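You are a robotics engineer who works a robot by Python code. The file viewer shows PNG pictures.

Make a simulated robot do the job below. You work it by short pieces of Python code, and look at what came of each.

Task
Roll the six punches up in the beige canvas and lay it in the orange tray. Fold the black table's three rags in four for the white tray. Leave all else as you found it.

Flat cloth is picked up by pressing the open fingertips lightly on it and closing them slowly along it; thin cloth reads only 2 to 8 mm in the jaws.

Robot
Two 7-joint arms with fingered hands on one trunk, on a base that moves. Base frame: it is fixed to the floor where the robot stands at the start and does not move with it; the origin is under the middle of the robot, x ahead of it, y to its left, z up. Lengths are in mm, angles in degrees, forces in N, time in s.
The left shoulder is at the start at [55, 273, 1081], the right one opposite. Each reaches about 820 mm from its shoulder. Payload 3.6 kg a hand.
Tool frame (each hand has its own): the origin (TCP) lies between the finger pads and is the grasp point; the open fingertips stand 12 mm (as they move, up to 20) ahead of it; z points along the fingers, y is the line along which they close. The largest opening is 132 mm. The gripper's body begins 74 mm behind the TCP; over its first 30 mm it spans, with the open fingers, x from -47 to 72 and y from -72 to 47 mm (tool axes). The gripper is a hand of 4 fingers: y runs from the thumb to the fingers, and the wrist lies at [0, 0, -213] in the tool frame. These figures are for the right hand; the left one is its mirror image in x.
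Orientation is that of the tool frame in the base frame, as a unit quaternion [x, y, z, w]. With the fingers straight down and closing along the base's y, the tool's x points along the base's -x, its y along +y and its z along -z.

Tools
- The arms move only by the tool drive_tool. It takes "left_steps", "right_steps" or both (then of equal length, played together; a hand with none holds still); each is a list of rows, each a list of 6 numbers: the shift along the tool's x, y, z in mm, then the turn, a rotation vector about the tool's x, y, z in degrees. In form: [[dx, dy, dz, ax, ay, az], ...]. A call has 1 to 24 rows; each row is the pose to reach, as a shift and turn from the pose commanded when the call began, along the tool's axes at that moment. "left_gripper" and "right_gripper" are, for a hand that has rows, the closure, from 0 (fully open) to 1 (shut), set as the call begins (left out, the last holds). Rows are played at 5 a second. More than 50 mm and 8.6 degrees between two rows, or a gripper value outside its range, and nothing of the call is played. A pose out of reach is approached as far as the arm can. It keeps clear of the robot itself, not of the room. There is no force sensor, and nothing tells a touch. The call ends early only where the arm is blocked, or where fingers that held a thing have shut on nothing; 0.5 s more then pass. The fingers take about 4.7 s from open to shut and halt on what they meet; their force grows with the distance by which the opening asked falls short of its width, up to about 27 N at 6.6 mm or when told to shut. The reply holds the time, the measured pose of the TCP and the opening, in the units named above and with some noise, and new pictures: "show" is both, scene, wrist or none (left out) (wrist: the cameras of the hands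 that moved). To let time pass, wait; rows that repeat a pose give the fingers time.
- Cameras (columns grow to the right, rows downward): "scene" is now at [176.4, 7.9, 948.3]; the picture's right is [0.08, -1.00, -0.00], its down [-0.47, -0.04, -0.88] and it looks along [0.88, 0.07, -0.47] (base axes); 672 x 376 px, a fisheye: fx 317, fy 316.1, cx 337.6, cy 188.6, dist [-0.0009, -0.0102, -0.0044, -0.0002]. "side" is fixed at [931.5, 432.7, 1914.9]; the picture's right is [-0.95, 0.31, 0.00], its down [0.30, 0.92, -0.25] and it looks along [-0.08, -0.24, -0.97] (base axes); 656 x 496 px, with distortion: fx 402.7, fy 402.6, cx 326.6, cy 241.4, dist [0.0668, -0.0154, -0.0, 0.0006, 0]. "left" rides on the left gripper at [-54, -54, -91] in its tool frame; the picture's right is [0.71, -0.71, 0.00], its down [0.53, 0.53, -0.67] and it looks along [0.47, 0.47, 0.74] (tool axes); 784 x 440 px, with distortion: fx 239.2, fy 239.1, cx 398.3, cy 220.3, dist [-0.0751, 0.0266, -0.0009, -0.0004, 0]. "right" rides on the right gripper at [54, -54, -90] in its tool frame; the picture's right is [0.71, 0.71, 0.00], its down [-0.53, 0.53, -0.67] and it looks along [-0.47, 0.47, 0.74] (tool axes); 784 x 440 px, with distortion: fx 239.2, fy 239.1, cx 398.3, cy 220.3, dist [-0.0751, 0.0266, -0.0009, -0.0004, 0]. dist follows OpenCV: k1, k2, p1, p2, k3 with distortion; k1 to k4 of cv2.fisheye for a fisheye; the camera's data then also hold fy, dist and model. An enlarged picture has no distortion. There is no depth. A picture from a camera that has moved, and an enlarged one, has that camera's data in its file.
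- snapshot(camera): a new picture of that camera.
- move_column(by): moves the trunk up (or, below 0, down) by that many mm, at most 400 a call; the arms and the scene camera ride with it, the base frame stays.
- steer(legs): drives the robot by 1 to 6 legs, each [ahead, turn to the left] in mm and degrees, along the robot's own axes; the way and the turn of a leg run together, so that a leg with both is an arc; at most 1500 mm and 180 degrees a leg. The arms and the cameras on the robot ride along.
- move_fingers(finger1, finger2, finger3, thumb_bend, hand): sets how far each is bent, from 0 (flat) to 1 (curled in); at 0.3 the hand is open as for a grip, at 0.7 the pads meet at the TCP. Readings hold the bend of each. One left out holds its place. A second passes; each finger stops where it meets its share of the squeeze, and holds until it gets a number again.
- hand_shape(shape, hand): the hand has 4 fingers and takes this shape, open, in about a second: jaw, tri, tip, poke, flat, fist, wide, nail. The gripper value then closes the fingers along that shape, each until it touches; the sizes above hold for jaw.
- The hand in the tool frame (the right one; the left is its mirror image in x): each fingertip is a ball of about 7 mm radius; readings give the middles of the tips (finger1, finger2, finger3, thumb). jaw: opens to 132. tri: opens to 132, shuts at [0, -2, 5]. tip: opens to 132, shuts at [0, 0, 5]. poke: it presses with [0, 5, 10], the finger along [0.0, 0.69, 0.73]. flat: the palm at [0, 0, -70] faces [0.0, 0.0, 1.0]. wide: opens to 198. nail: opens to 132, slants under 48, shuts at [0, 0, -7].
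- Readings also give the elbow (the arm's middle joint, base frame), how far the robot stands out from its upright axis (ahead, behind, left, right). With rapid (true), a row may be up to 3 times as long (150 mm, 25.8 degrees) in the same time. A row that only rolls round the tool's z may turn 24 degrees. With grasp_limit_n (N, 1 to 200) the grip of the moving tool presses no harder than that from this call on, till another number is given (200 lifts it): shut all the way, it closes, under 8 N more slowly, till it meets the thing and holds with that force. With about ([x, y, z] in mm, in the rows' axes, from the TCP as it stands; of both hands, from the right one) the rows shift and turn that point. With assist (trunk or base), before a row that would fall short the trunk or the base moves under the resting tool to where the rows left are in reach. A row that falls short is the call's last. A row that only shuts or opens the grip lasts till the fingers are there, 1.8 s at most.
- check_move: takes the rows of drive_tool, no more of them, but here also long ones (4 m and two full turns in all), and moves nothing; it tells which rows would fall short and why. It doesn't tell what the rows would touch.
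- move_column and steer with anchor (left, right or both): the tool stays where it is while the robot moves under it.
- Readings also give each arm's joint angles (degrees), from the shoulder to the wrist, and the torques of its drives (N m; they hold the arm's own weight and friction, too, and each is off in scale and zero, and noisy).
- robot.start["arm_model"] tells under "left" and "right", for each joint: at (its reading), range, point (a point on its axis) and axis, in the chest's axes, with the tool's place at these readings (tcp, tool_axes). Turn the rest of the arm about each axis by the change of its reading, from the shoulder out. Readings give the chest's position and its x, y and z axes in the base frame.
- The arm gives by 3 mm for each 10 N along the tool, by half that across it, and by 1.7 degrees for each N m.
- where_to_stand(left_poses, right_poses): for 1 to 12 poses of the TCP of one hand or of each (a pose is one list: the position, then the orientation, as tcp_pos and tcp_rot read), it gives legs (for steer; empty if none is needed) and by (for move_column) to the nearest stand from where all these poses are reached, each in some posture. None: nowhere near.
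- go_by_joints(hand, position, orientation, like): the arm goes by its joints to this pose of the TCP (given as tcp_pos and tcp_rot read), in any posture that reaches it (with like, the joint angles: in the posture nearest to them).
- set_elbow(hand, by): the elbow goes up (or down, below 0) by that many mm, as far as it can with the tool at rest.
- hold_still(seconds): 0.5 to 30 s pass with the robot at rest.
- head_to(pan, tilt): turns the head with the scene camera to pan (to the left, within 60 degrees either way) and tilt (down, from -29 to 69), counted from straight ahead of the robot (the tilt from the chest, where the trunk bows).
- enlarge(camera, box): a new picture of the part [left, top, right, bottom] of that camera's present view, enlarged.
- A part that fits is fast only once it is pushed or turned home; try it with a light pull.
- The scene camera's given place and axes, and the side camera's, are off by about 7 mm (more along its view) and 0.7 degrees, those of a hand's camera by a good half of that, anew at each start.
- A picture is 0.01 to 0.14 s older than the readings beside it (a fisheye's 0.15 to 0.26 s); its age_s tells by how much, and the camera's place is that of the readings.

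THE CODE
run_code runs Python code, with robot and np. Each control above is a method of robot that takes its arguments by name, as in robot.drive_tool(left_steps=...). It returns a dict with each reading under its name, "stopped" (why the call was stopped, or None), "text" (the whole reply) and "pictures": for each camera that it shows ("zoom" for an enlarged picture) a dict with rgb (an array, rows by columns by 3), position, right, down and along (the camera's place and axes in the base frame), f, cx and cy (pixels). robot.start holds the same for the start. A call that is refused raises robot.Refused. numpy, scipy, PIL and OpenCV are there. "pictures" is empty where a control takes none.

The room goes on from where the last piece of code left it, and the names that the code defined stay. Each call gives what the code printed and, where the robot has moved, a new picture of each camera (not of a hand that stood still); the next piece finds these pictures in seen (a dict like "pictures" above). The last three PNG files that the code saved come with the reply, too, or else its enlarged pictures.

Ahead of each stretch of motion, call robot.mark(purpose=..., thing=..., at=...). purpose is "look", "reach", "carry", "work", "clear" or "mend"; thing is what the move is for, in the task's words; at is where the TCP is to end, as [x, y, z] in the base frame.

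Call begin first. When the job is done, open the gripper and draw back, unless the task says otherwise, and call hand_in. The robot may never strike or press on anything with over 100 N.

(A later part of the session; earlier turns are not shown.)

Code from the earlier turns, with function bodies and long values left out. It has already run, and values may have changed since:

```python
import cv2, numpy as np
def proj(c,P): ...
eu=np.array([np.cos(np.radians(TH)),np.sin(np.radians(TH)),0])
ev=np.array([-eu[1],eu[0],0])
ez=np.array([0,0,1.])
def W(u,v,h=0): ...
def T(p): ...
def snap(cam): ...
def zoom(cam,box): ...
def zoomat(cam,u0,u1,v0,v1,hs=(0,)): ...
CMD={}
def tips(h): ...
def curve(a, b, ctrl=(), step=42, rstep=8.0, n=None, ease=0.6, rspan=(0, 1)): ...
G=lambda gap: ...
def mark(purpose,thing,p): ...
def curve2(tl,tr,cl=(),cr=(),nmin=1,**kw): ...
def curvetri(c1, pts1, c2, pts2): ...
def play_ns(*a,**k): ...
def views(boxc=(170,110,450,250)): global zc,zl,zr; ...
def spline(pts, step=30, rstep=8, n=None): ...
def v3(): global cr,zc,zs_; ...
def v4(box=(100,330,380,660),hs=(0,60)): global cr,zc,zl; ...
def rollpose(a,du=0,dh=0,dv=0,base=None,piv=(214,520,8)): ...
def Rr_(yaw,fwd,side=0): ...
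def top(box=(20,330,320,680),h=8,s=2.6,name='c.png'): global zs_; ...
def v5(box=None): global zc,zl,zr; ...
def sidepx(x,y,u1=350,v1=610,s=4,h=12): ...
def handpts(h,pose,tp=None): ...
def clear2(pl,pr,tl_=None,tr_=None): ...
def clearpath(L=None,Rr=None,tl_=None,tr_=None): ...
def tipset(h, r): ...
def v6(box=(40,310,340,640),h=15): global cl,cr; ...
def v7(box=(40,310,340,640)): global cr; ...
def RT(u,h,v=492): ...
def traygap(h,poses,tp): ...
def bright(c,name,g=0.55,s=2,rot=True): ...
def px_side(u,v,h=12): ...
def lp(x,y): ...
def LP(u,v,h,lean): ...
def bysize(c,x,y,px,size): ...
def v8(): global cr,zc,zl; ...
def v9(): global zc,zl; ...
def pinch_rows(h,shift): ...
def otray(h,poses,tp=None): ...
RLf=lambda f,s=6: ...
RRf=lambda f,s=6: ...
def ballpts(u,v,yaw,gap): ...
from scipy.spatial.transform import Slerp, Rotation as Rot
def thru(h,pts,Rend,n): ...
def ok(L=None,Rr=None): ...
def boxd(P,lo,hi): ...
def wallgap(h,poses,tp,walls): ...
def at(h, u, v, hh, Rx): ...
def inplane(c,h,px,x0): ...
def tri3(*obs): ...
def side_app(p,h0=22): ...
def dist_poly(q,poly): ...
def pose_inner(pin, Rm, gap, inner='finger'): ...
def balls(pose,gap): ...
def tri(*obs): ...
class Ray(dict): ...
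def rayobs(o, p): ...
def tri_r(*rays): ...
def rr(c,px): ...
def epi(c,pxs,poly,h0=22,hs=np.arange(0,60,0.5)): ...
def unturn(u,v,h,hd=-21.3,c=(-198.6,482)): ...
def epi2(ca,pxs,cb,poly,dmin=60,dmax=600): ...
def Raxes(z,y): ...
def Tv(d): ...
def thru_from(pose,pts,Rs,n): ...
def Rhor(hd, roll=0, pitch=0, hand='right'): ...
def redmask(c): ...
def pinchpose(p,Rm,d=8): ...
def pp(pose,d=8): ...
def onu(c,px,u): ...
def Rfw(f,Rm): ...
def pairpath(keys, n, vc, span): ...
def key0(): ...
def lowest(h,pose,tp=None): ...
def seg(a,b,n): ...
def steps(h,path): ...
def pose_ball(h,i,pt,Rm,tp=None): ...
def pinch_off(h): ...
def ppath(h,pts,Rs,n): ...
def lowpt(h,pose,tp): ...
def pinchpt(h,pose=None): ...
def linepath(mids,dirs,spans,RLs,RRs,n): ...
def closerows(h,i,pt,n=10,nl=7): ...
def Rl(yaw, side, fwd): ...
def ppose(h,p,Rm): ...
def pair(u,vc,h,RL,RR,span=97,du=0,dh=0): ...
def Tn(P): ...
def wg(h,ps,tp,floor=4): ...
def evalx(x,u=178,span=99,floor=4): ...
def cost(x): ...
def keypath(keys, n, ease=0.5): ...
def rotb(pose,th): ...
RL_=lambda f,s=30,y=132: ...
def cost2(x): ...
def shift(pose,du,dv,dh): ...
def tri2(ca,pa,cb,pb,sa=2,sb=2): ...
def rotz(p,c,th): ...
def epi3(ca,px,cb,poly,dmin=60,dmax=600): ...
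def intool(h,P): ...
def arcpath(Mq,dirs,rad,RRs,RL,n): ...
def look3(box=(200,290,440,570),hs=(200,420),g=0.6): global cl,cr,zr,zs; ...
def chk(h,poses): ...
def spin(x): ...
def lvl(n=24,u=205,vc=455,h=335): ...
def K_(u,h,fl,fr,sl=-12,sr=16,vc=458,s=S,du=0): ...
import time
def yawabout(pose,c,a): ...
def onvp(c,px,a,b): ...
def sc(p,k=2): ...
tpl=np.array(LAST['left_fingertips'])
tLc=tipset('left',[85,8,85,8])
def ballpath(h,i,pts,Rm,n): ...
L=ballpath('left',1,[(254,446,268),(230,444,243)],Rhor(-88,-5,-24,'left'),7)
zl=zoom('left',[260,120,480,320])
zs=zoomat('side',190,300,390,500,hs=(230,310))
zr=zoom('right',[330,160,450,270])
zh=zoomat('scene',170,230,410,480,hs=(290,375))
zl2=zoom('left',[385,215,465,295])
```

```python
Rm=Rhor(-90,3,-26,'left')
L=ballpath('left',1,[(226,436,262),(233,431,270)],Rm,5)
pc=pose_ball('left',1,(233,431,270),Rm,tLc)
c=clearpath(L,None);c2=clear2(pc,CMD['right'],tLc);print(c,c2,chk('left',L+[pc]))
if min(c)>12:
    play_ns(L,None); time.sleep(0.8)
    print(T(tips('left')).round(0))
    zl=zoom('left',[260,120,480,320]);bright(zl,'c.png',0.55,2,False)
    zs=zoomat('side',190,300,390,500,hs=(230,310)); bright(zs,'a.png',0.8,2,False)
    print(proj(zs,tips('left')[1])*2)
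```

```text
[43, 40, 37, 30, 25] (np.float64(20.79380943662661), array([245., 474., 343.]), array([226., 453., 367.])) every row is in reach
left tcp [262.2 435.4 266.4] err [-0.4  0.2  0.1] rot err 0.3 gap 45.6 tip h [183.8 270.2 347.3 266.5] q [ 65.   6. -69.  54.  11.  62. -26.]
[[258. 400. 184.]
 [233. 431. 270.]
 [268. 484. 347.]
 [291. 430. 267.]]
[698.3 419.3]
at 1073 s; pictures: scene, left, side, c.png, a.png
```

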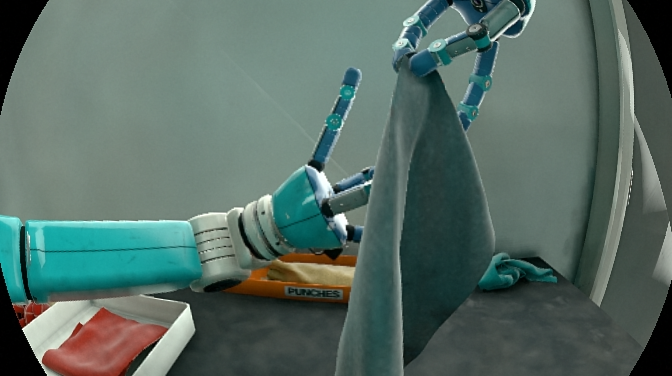

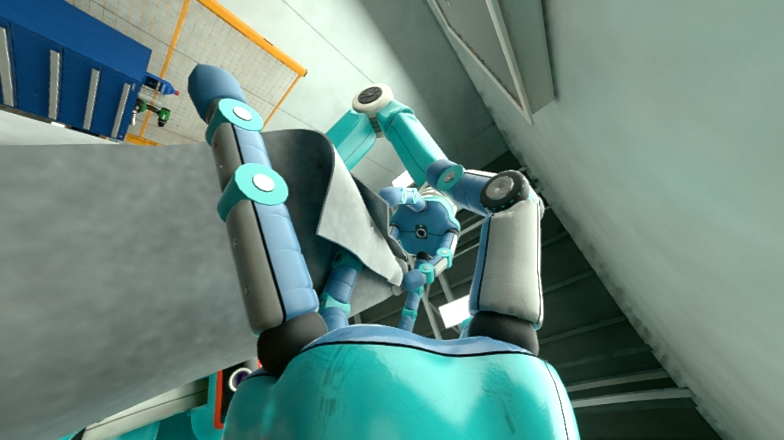

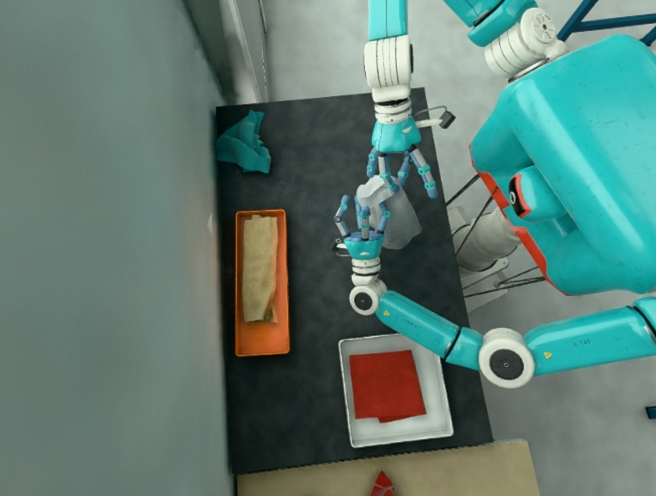

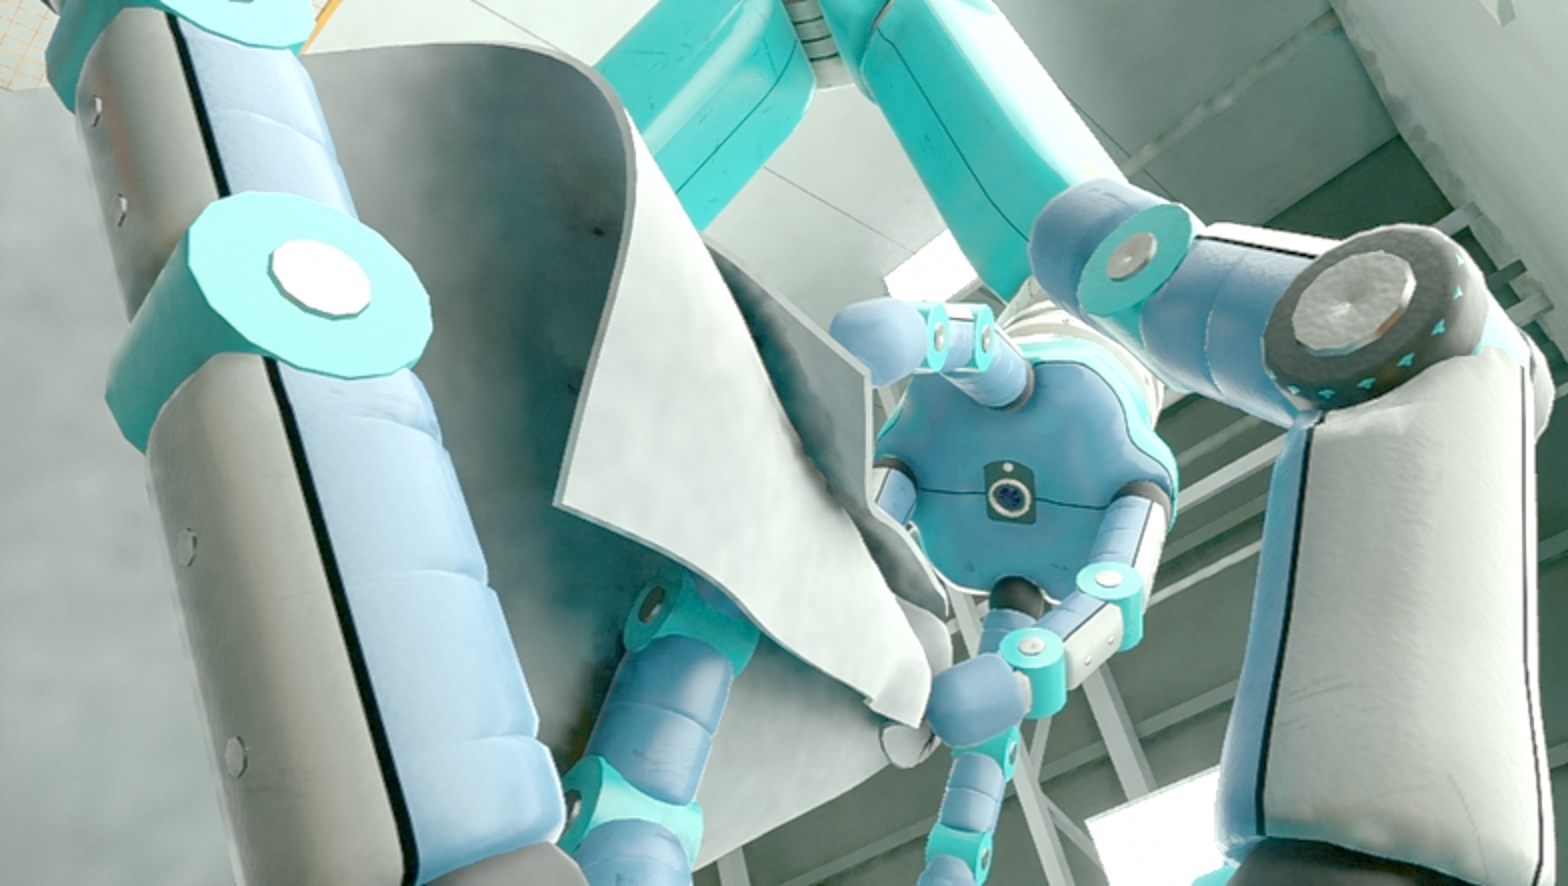

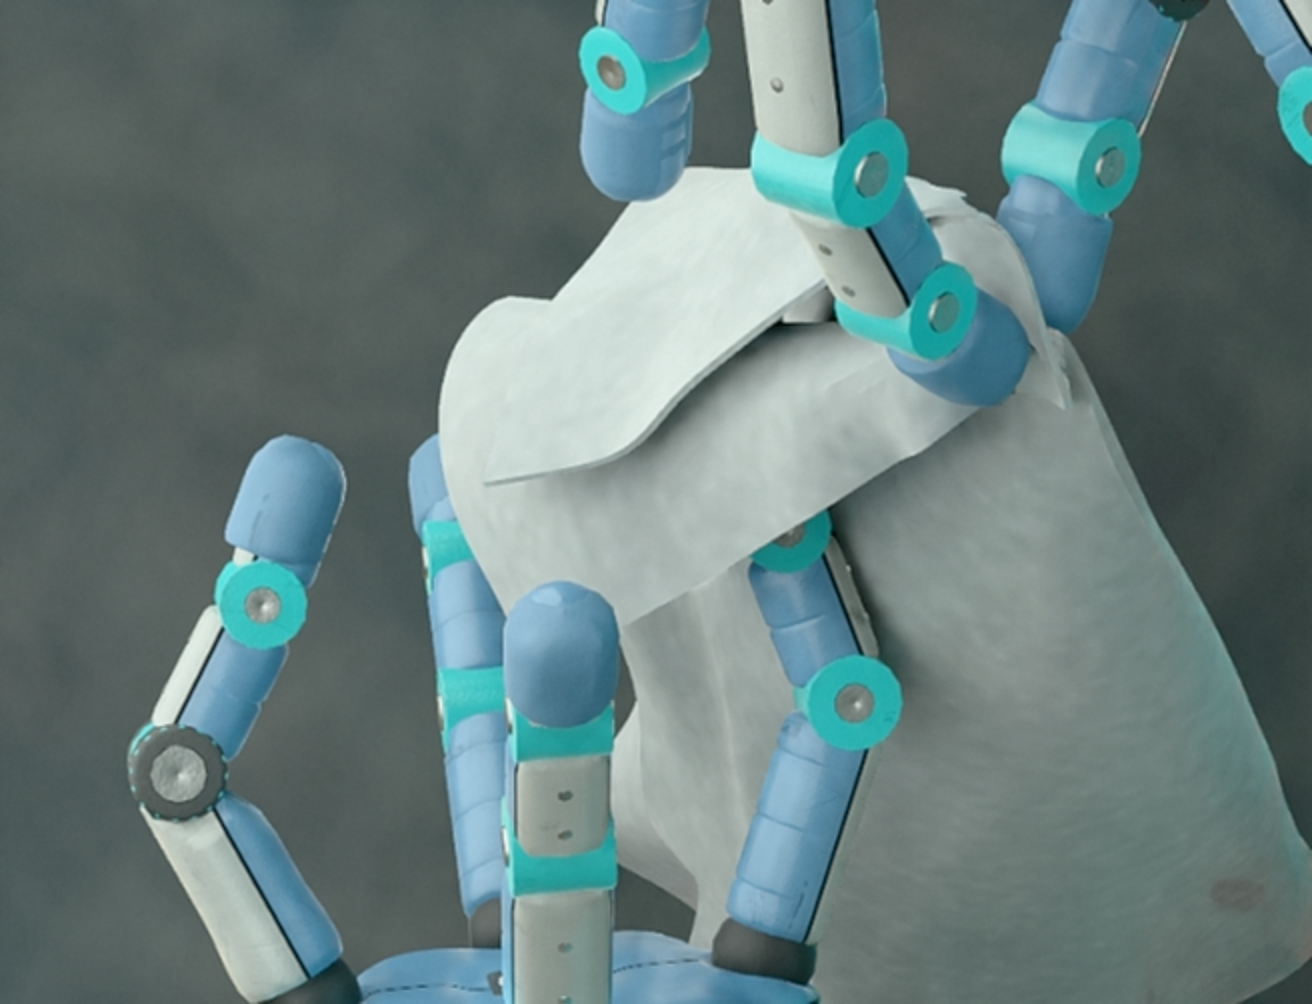

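```python
mark('mend','grey rag',W(300,580,230))
pl=(W(290,590,235),Rhor(-80,0,-20,'left'))
L=curve(CMD['left'],pl,ctrl=[CMD['left'][0]+60*ev-20*ez-5*eu],step=22)
pr=shift(CMD['right'],50,0,130)
Rr=[CMD['right']]*3+curve(CMD['right'],pr,step=14)
print(len(L),len(Rr),chk('left',L),chk('right',Rr),clearpath(L,Rr),[round(wg('left',p,tpl,0)) for p in L])
play_ns(L,Rr,gl=G(40)); time.sleep(2.0)
cL=snap('left');bright(cL,'c.png',0.6,2,False)
zs=zoomat('side',170,320,400,530,hs=(150,300)); bright(zs,'a.png',0.8,2,False)
zh=zoomat('scene',180,300,400,520,hs=(150,350)); bright(zh,'b.png',0.6,2,False)
```

```text
9 15 every row is in reach every row is in reach [40, 55, 72, 94, 114, 133, 152, 170, 188, 192, 197, 202, 208, 213, 219] [82, 72, 64, 59, 57, 59, 63, 70, 77]
left tcp [290.  590.  235.2] err [-0.  -0.   0.2] rot err 0.3 gap 39.2 tip h [146.9 237.3 321.9 237. ] q [ 61.  24. -69.  57.  10.  66. -27.]
right tcp [246.1 444.5 478.3] err [-0.3  1.2  0.6] rot err 0.4 gap 0.0 tip h [519.5 475.4 430.2 474.6] q [114.  78. -78. 102. 142. -69.  33.]
at 1078 s; pictures: scene, right, left, side, c.png, a.png, b.png
```

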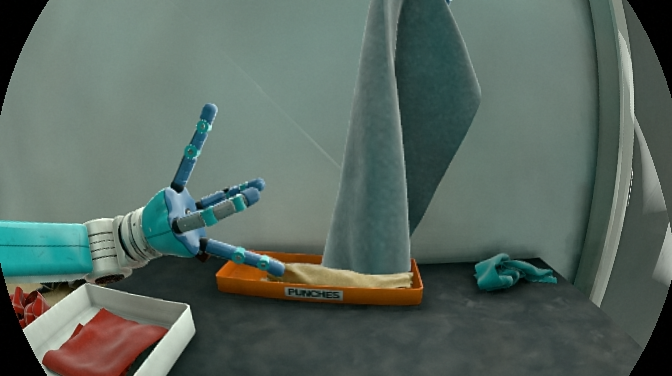

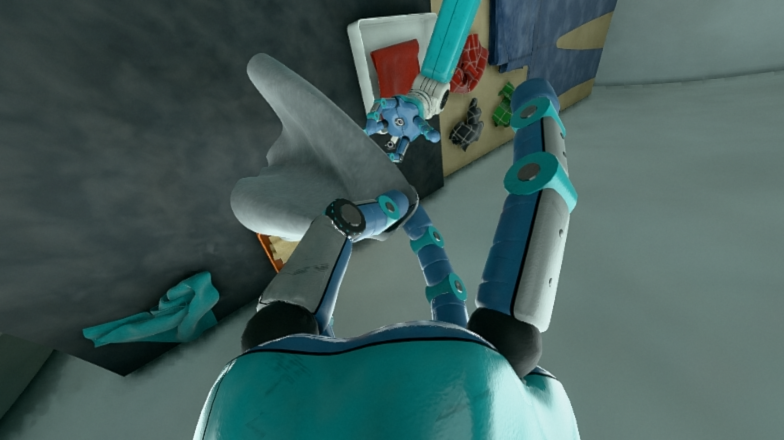

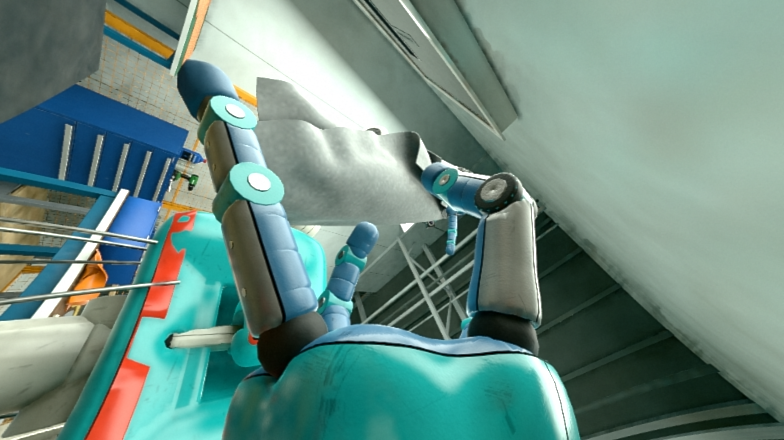

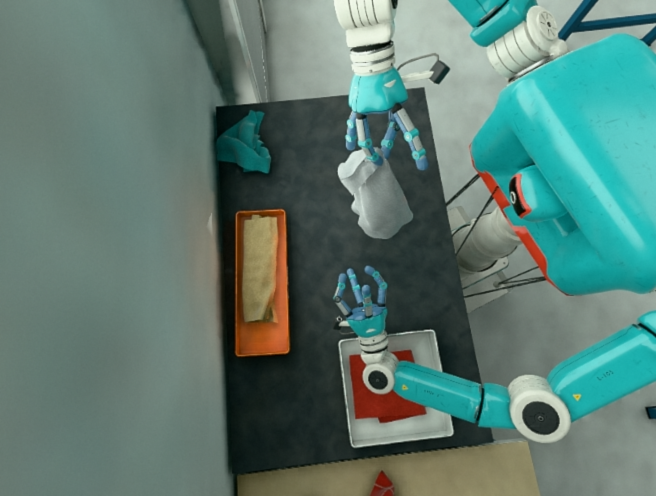

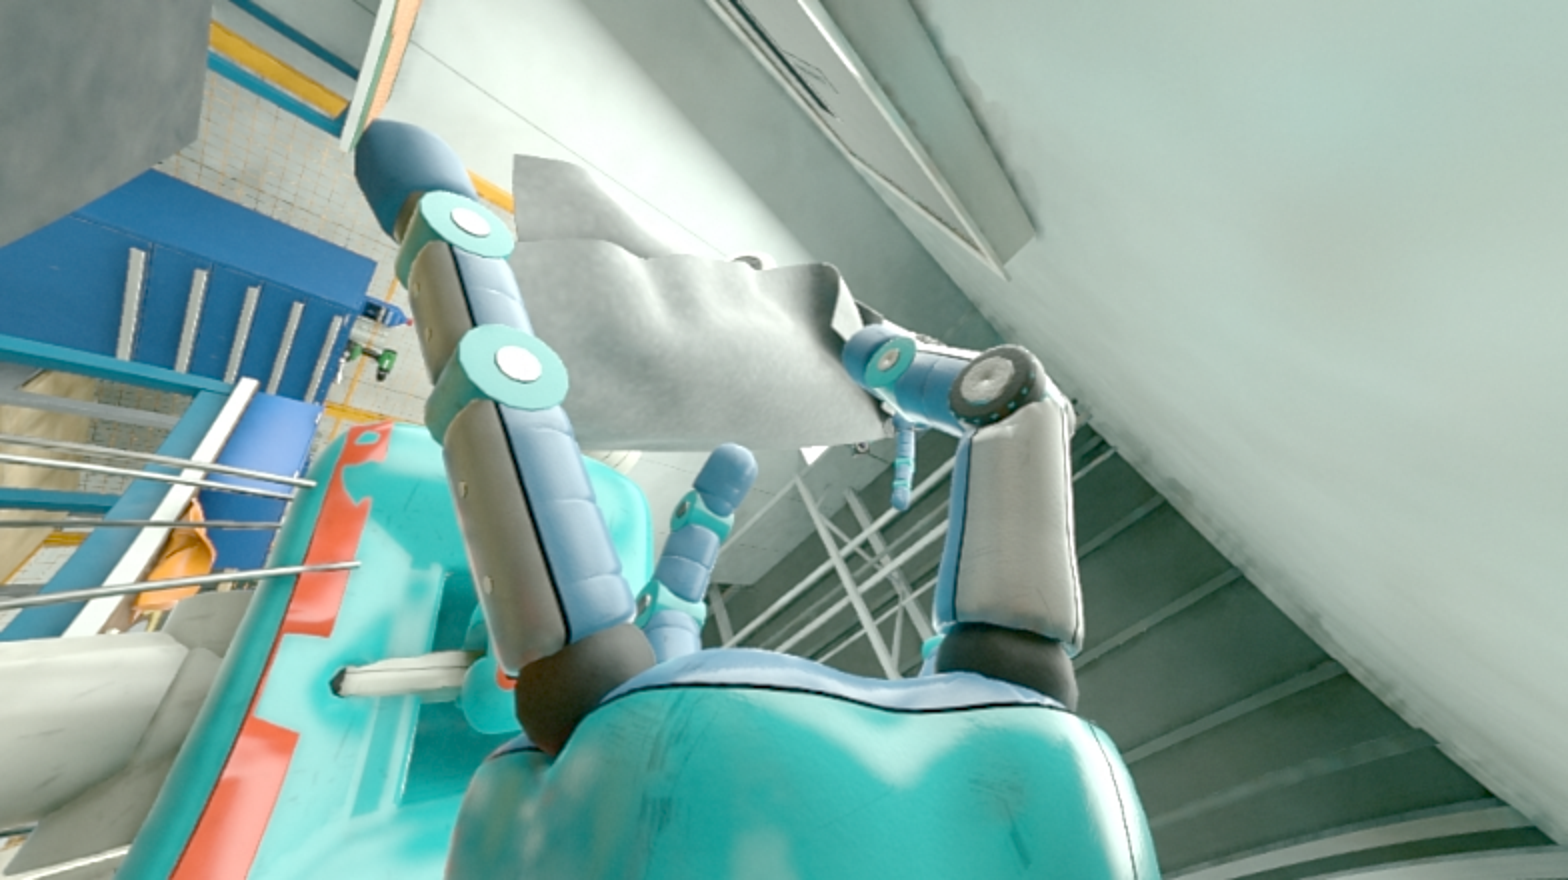

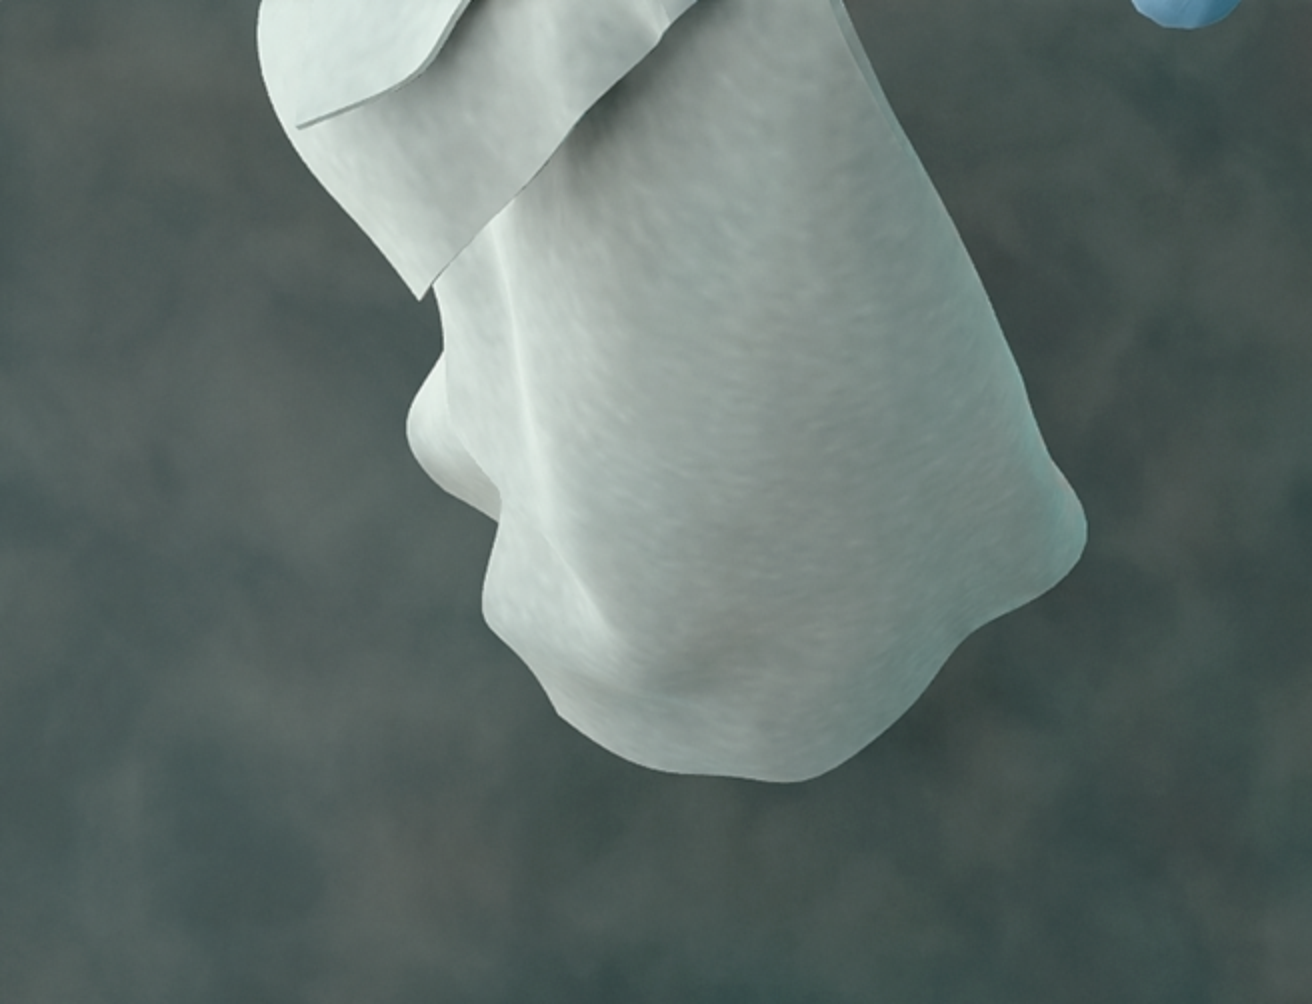

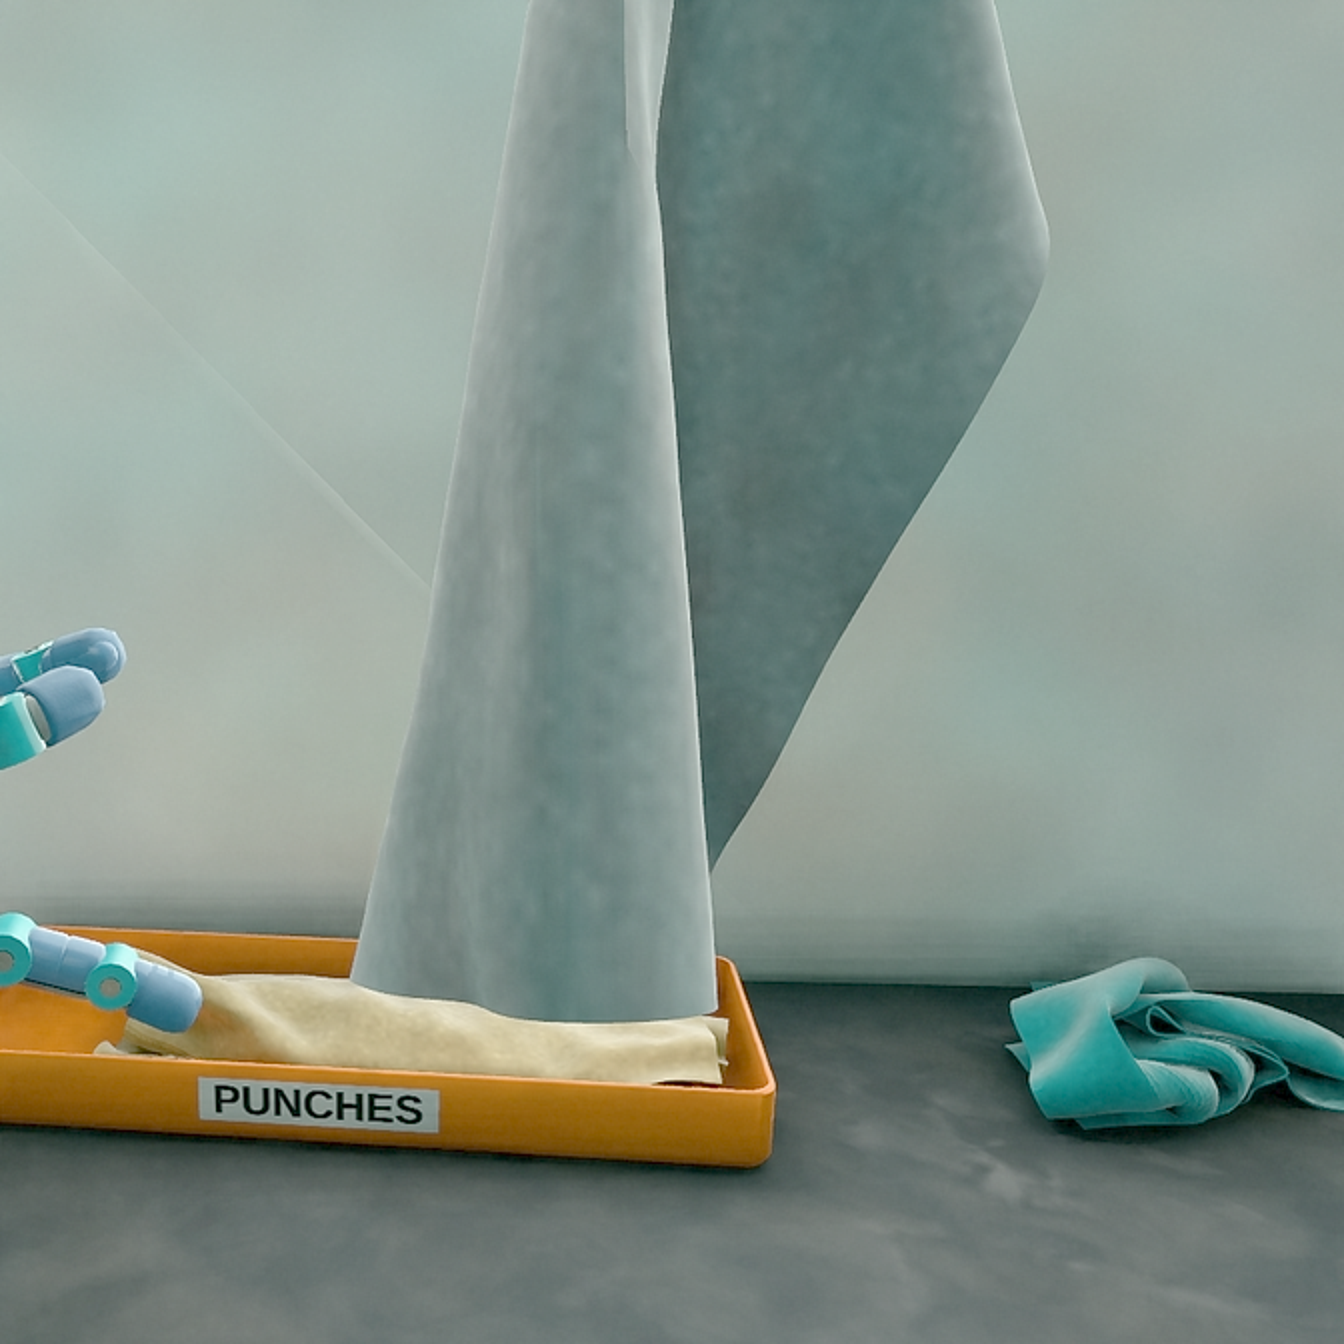

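```python
Rc=CMD['right'][1]; z=Rc.apply([0,0,1]); ax=np.cross(z,-ez); tl_=np.degrees(np.arcsin(np.linalg.norm(ax))); ax/=np.linalg.norm(ax); print(tl_)
Rn=Rot.from_rotvec(np.radians(-72)*ez)*Rot.from_rotvec(np.radians(tl_-35)*ax)*Rc
print(Tv(Rn.apply([0,0,1])),Tv(Rn.apply([0,1,0])))
pr=ppose('right',(275,420,485),Rn)
pl=(W(215,610,215),Rhor(-65,0,-25,'left'))
L,Rr=curve2(pl,pr,step=14,rstep=5)
print(len(L),ok(L,Rr),[round(wg('left',p,tpl,0)) for p in L])
```

```text
41.54270094822832
[ 0.5  0.3 -0.8] [ 0.8 -0.6  0.3]
17 every row is in reach
left fingertips at the last pose, as now bent (base frame): [[763.0, 328.0, 975.0], [731.0, 350.0, 1063.0], [744.0, 407.0, 1144.0], [782.0, 362.0, 1063.0]]
right fingertips at the last pose, as now bent (base frame): [[812.0, 217.0, 1370.0], [780.0, 158.0, 1332.0], [728.0, 117.0, 1293.0], [770.0, 167.0, 1332.0]]
 [76, 74, 73, 71, 69, 68, 66, 64, 62, 60, 58, 51, 45, 40, 34, 30, 25]
at 1078 s; pictures: scene, side
```

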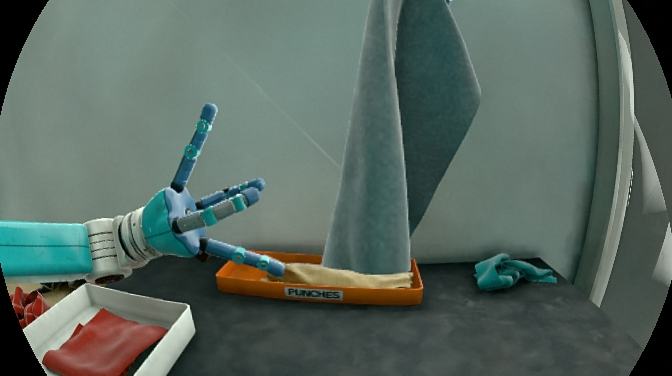

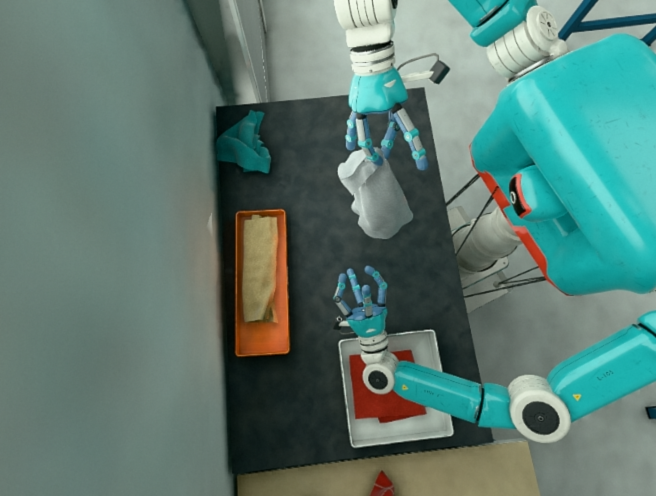

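```python
pr=ppose('right',(275,420,505),Rn)
pl=(W(220,590,228),Rhor(-65,0,-25,'left'))
L,Rr=curve2(pl,pr,step=14,rstep=4.5)
s=ok(L,Rr);print(s[:60])
mark('reach','grey rag',W(240,480,250))
if 'every' in s:
    play_ns(L,Rr); time.sleep(2.5)
    cL=snap('left');bright(cL,'c.png',0.6,2,False)
    zs=zoomat('side',180,350,340,520,hs=(200,300)); bright(zs,'a.png',0.8,2,False)
    zh=zoomat('scene',200,330,360,500,hs=(190,380)); bright(zh,'b.png',0.6,2,False)
```

```text
every row is in reach
left fingertips at the last pose, as n
left tcp [219.5 589.9 228.1] err [-0.5 -0.1  0.1] rot err 0.4 gap 39.2 tip h [142.4 230.6 310.9 230.3] q [ 42.  34. -59.  91.  12.  41. -44.]
right tcp [267.3 422.  509.2] err [-0.2  0.7  0.2] rot err 0.3 gap 0.0 tip h [544.3 505.3 466.7 505.2] q [142.  72. -96. 110. 111. -77. 120.]
at 1083 s; pictures: scene, right, left, side, c.png, a.png, b.png
```

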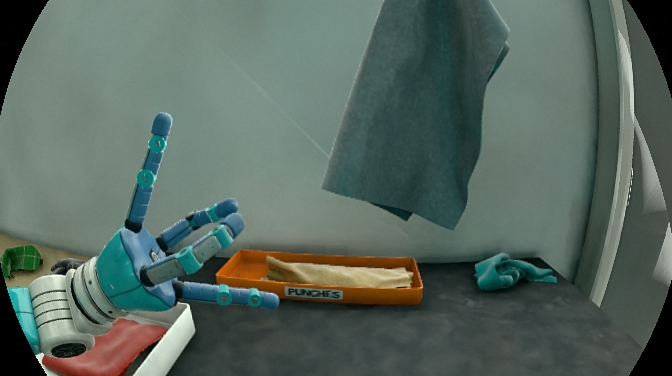

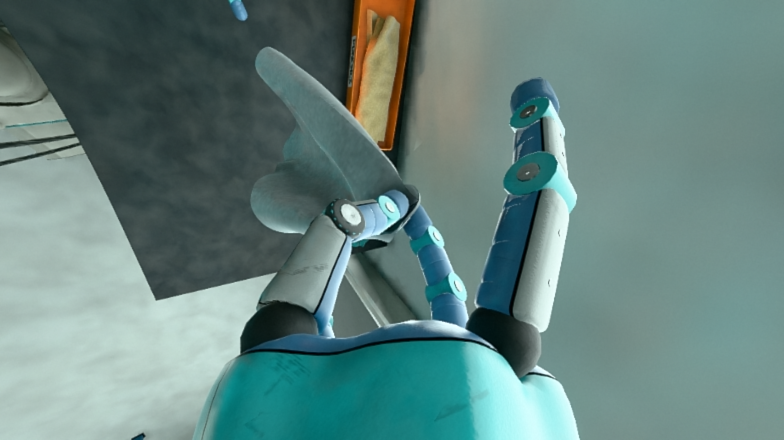

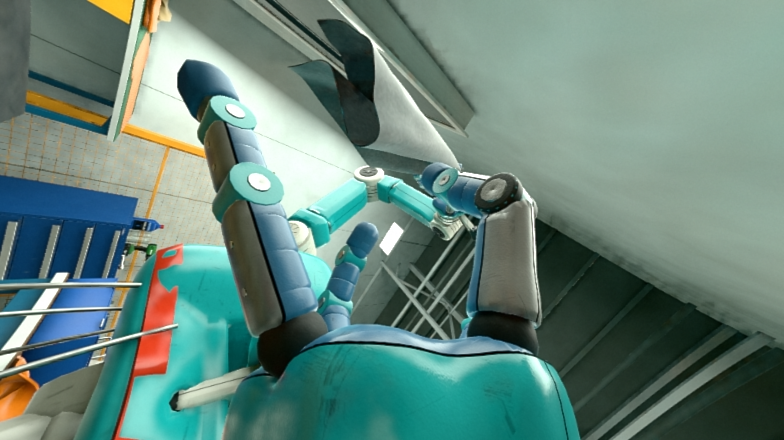

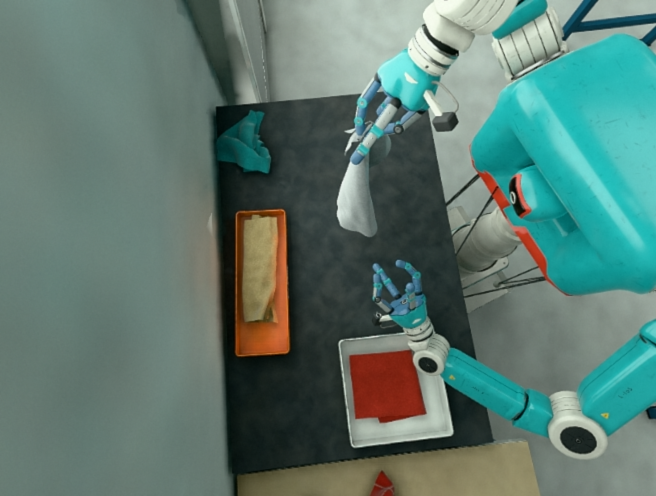

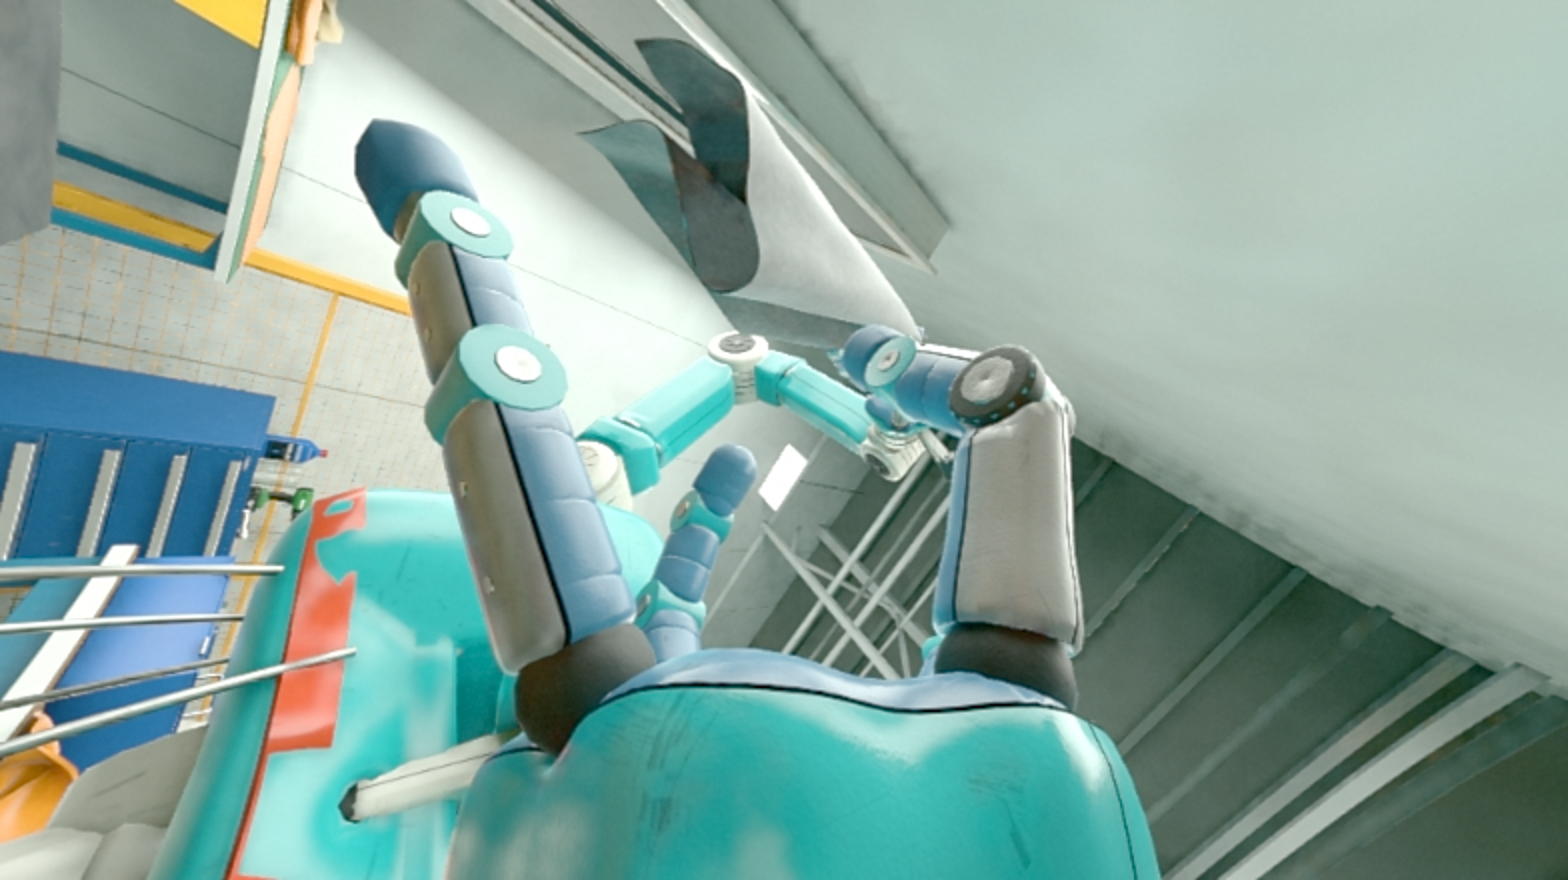

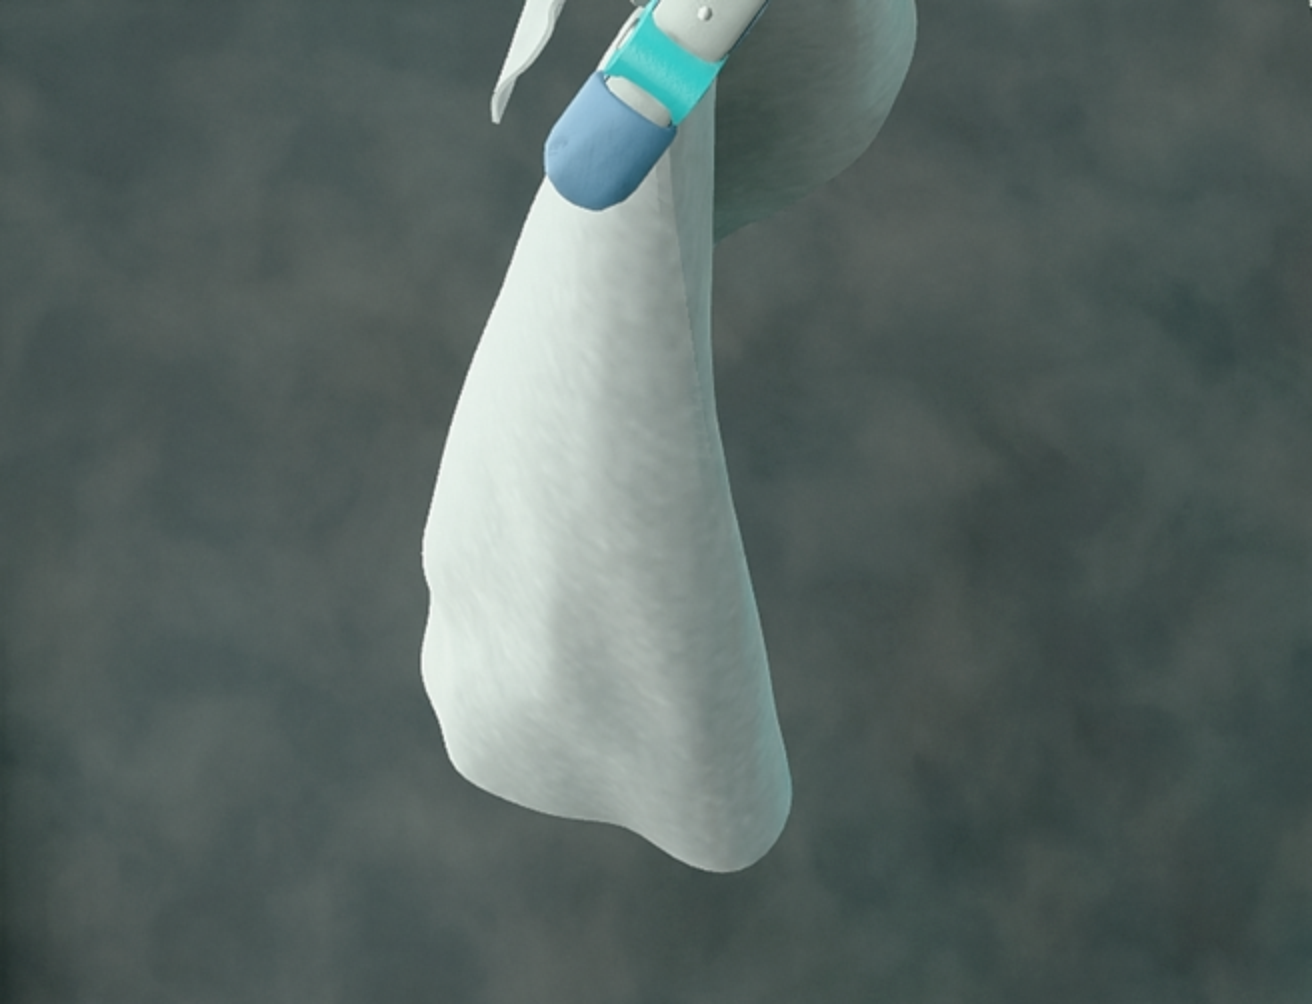

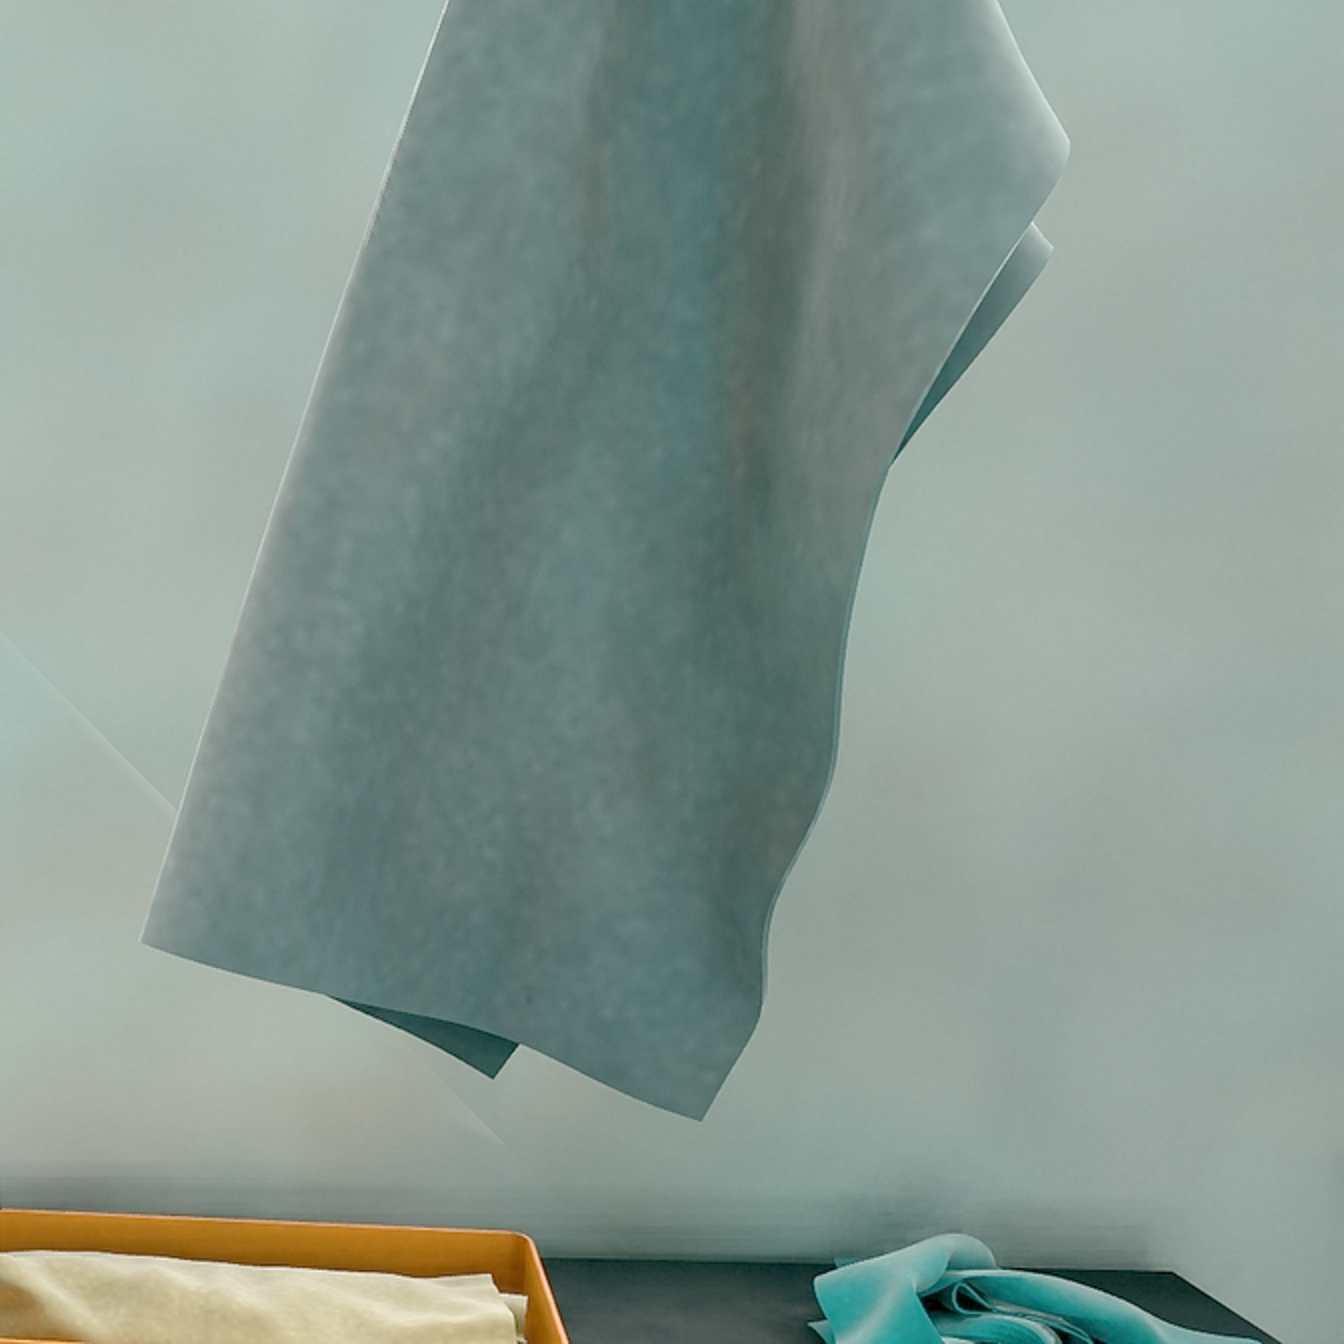

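```python
zl=zoom('left',[275,10,435,160]);bright(zl,'c.png',0.5,2,False)
print(zl['rgb'].shape)
print('Qt',tri2(cL,(580,133),zh,(702,1120)),'Qb',tri2(cL,(637,41),zh,(494,1079)),'M',tri2(cL,(728,292),zh,(141,942)),tri2(cL,(728,292),zs,(725,872)))
```

```text
(443, 784, 3)
Qt (array([260.4, 388.8, 205.2]), [2.8, 2.8]) Qb (array([301. , 427.8, 200.6]), [2.4, 2.4]) M (array([236.5, 510.8, 245.4]), [1.7, 1.7]) (array([244.3, 514.9, 238.9]), [7.8, 7.8])
at 1083 s; pictures: c.png
```

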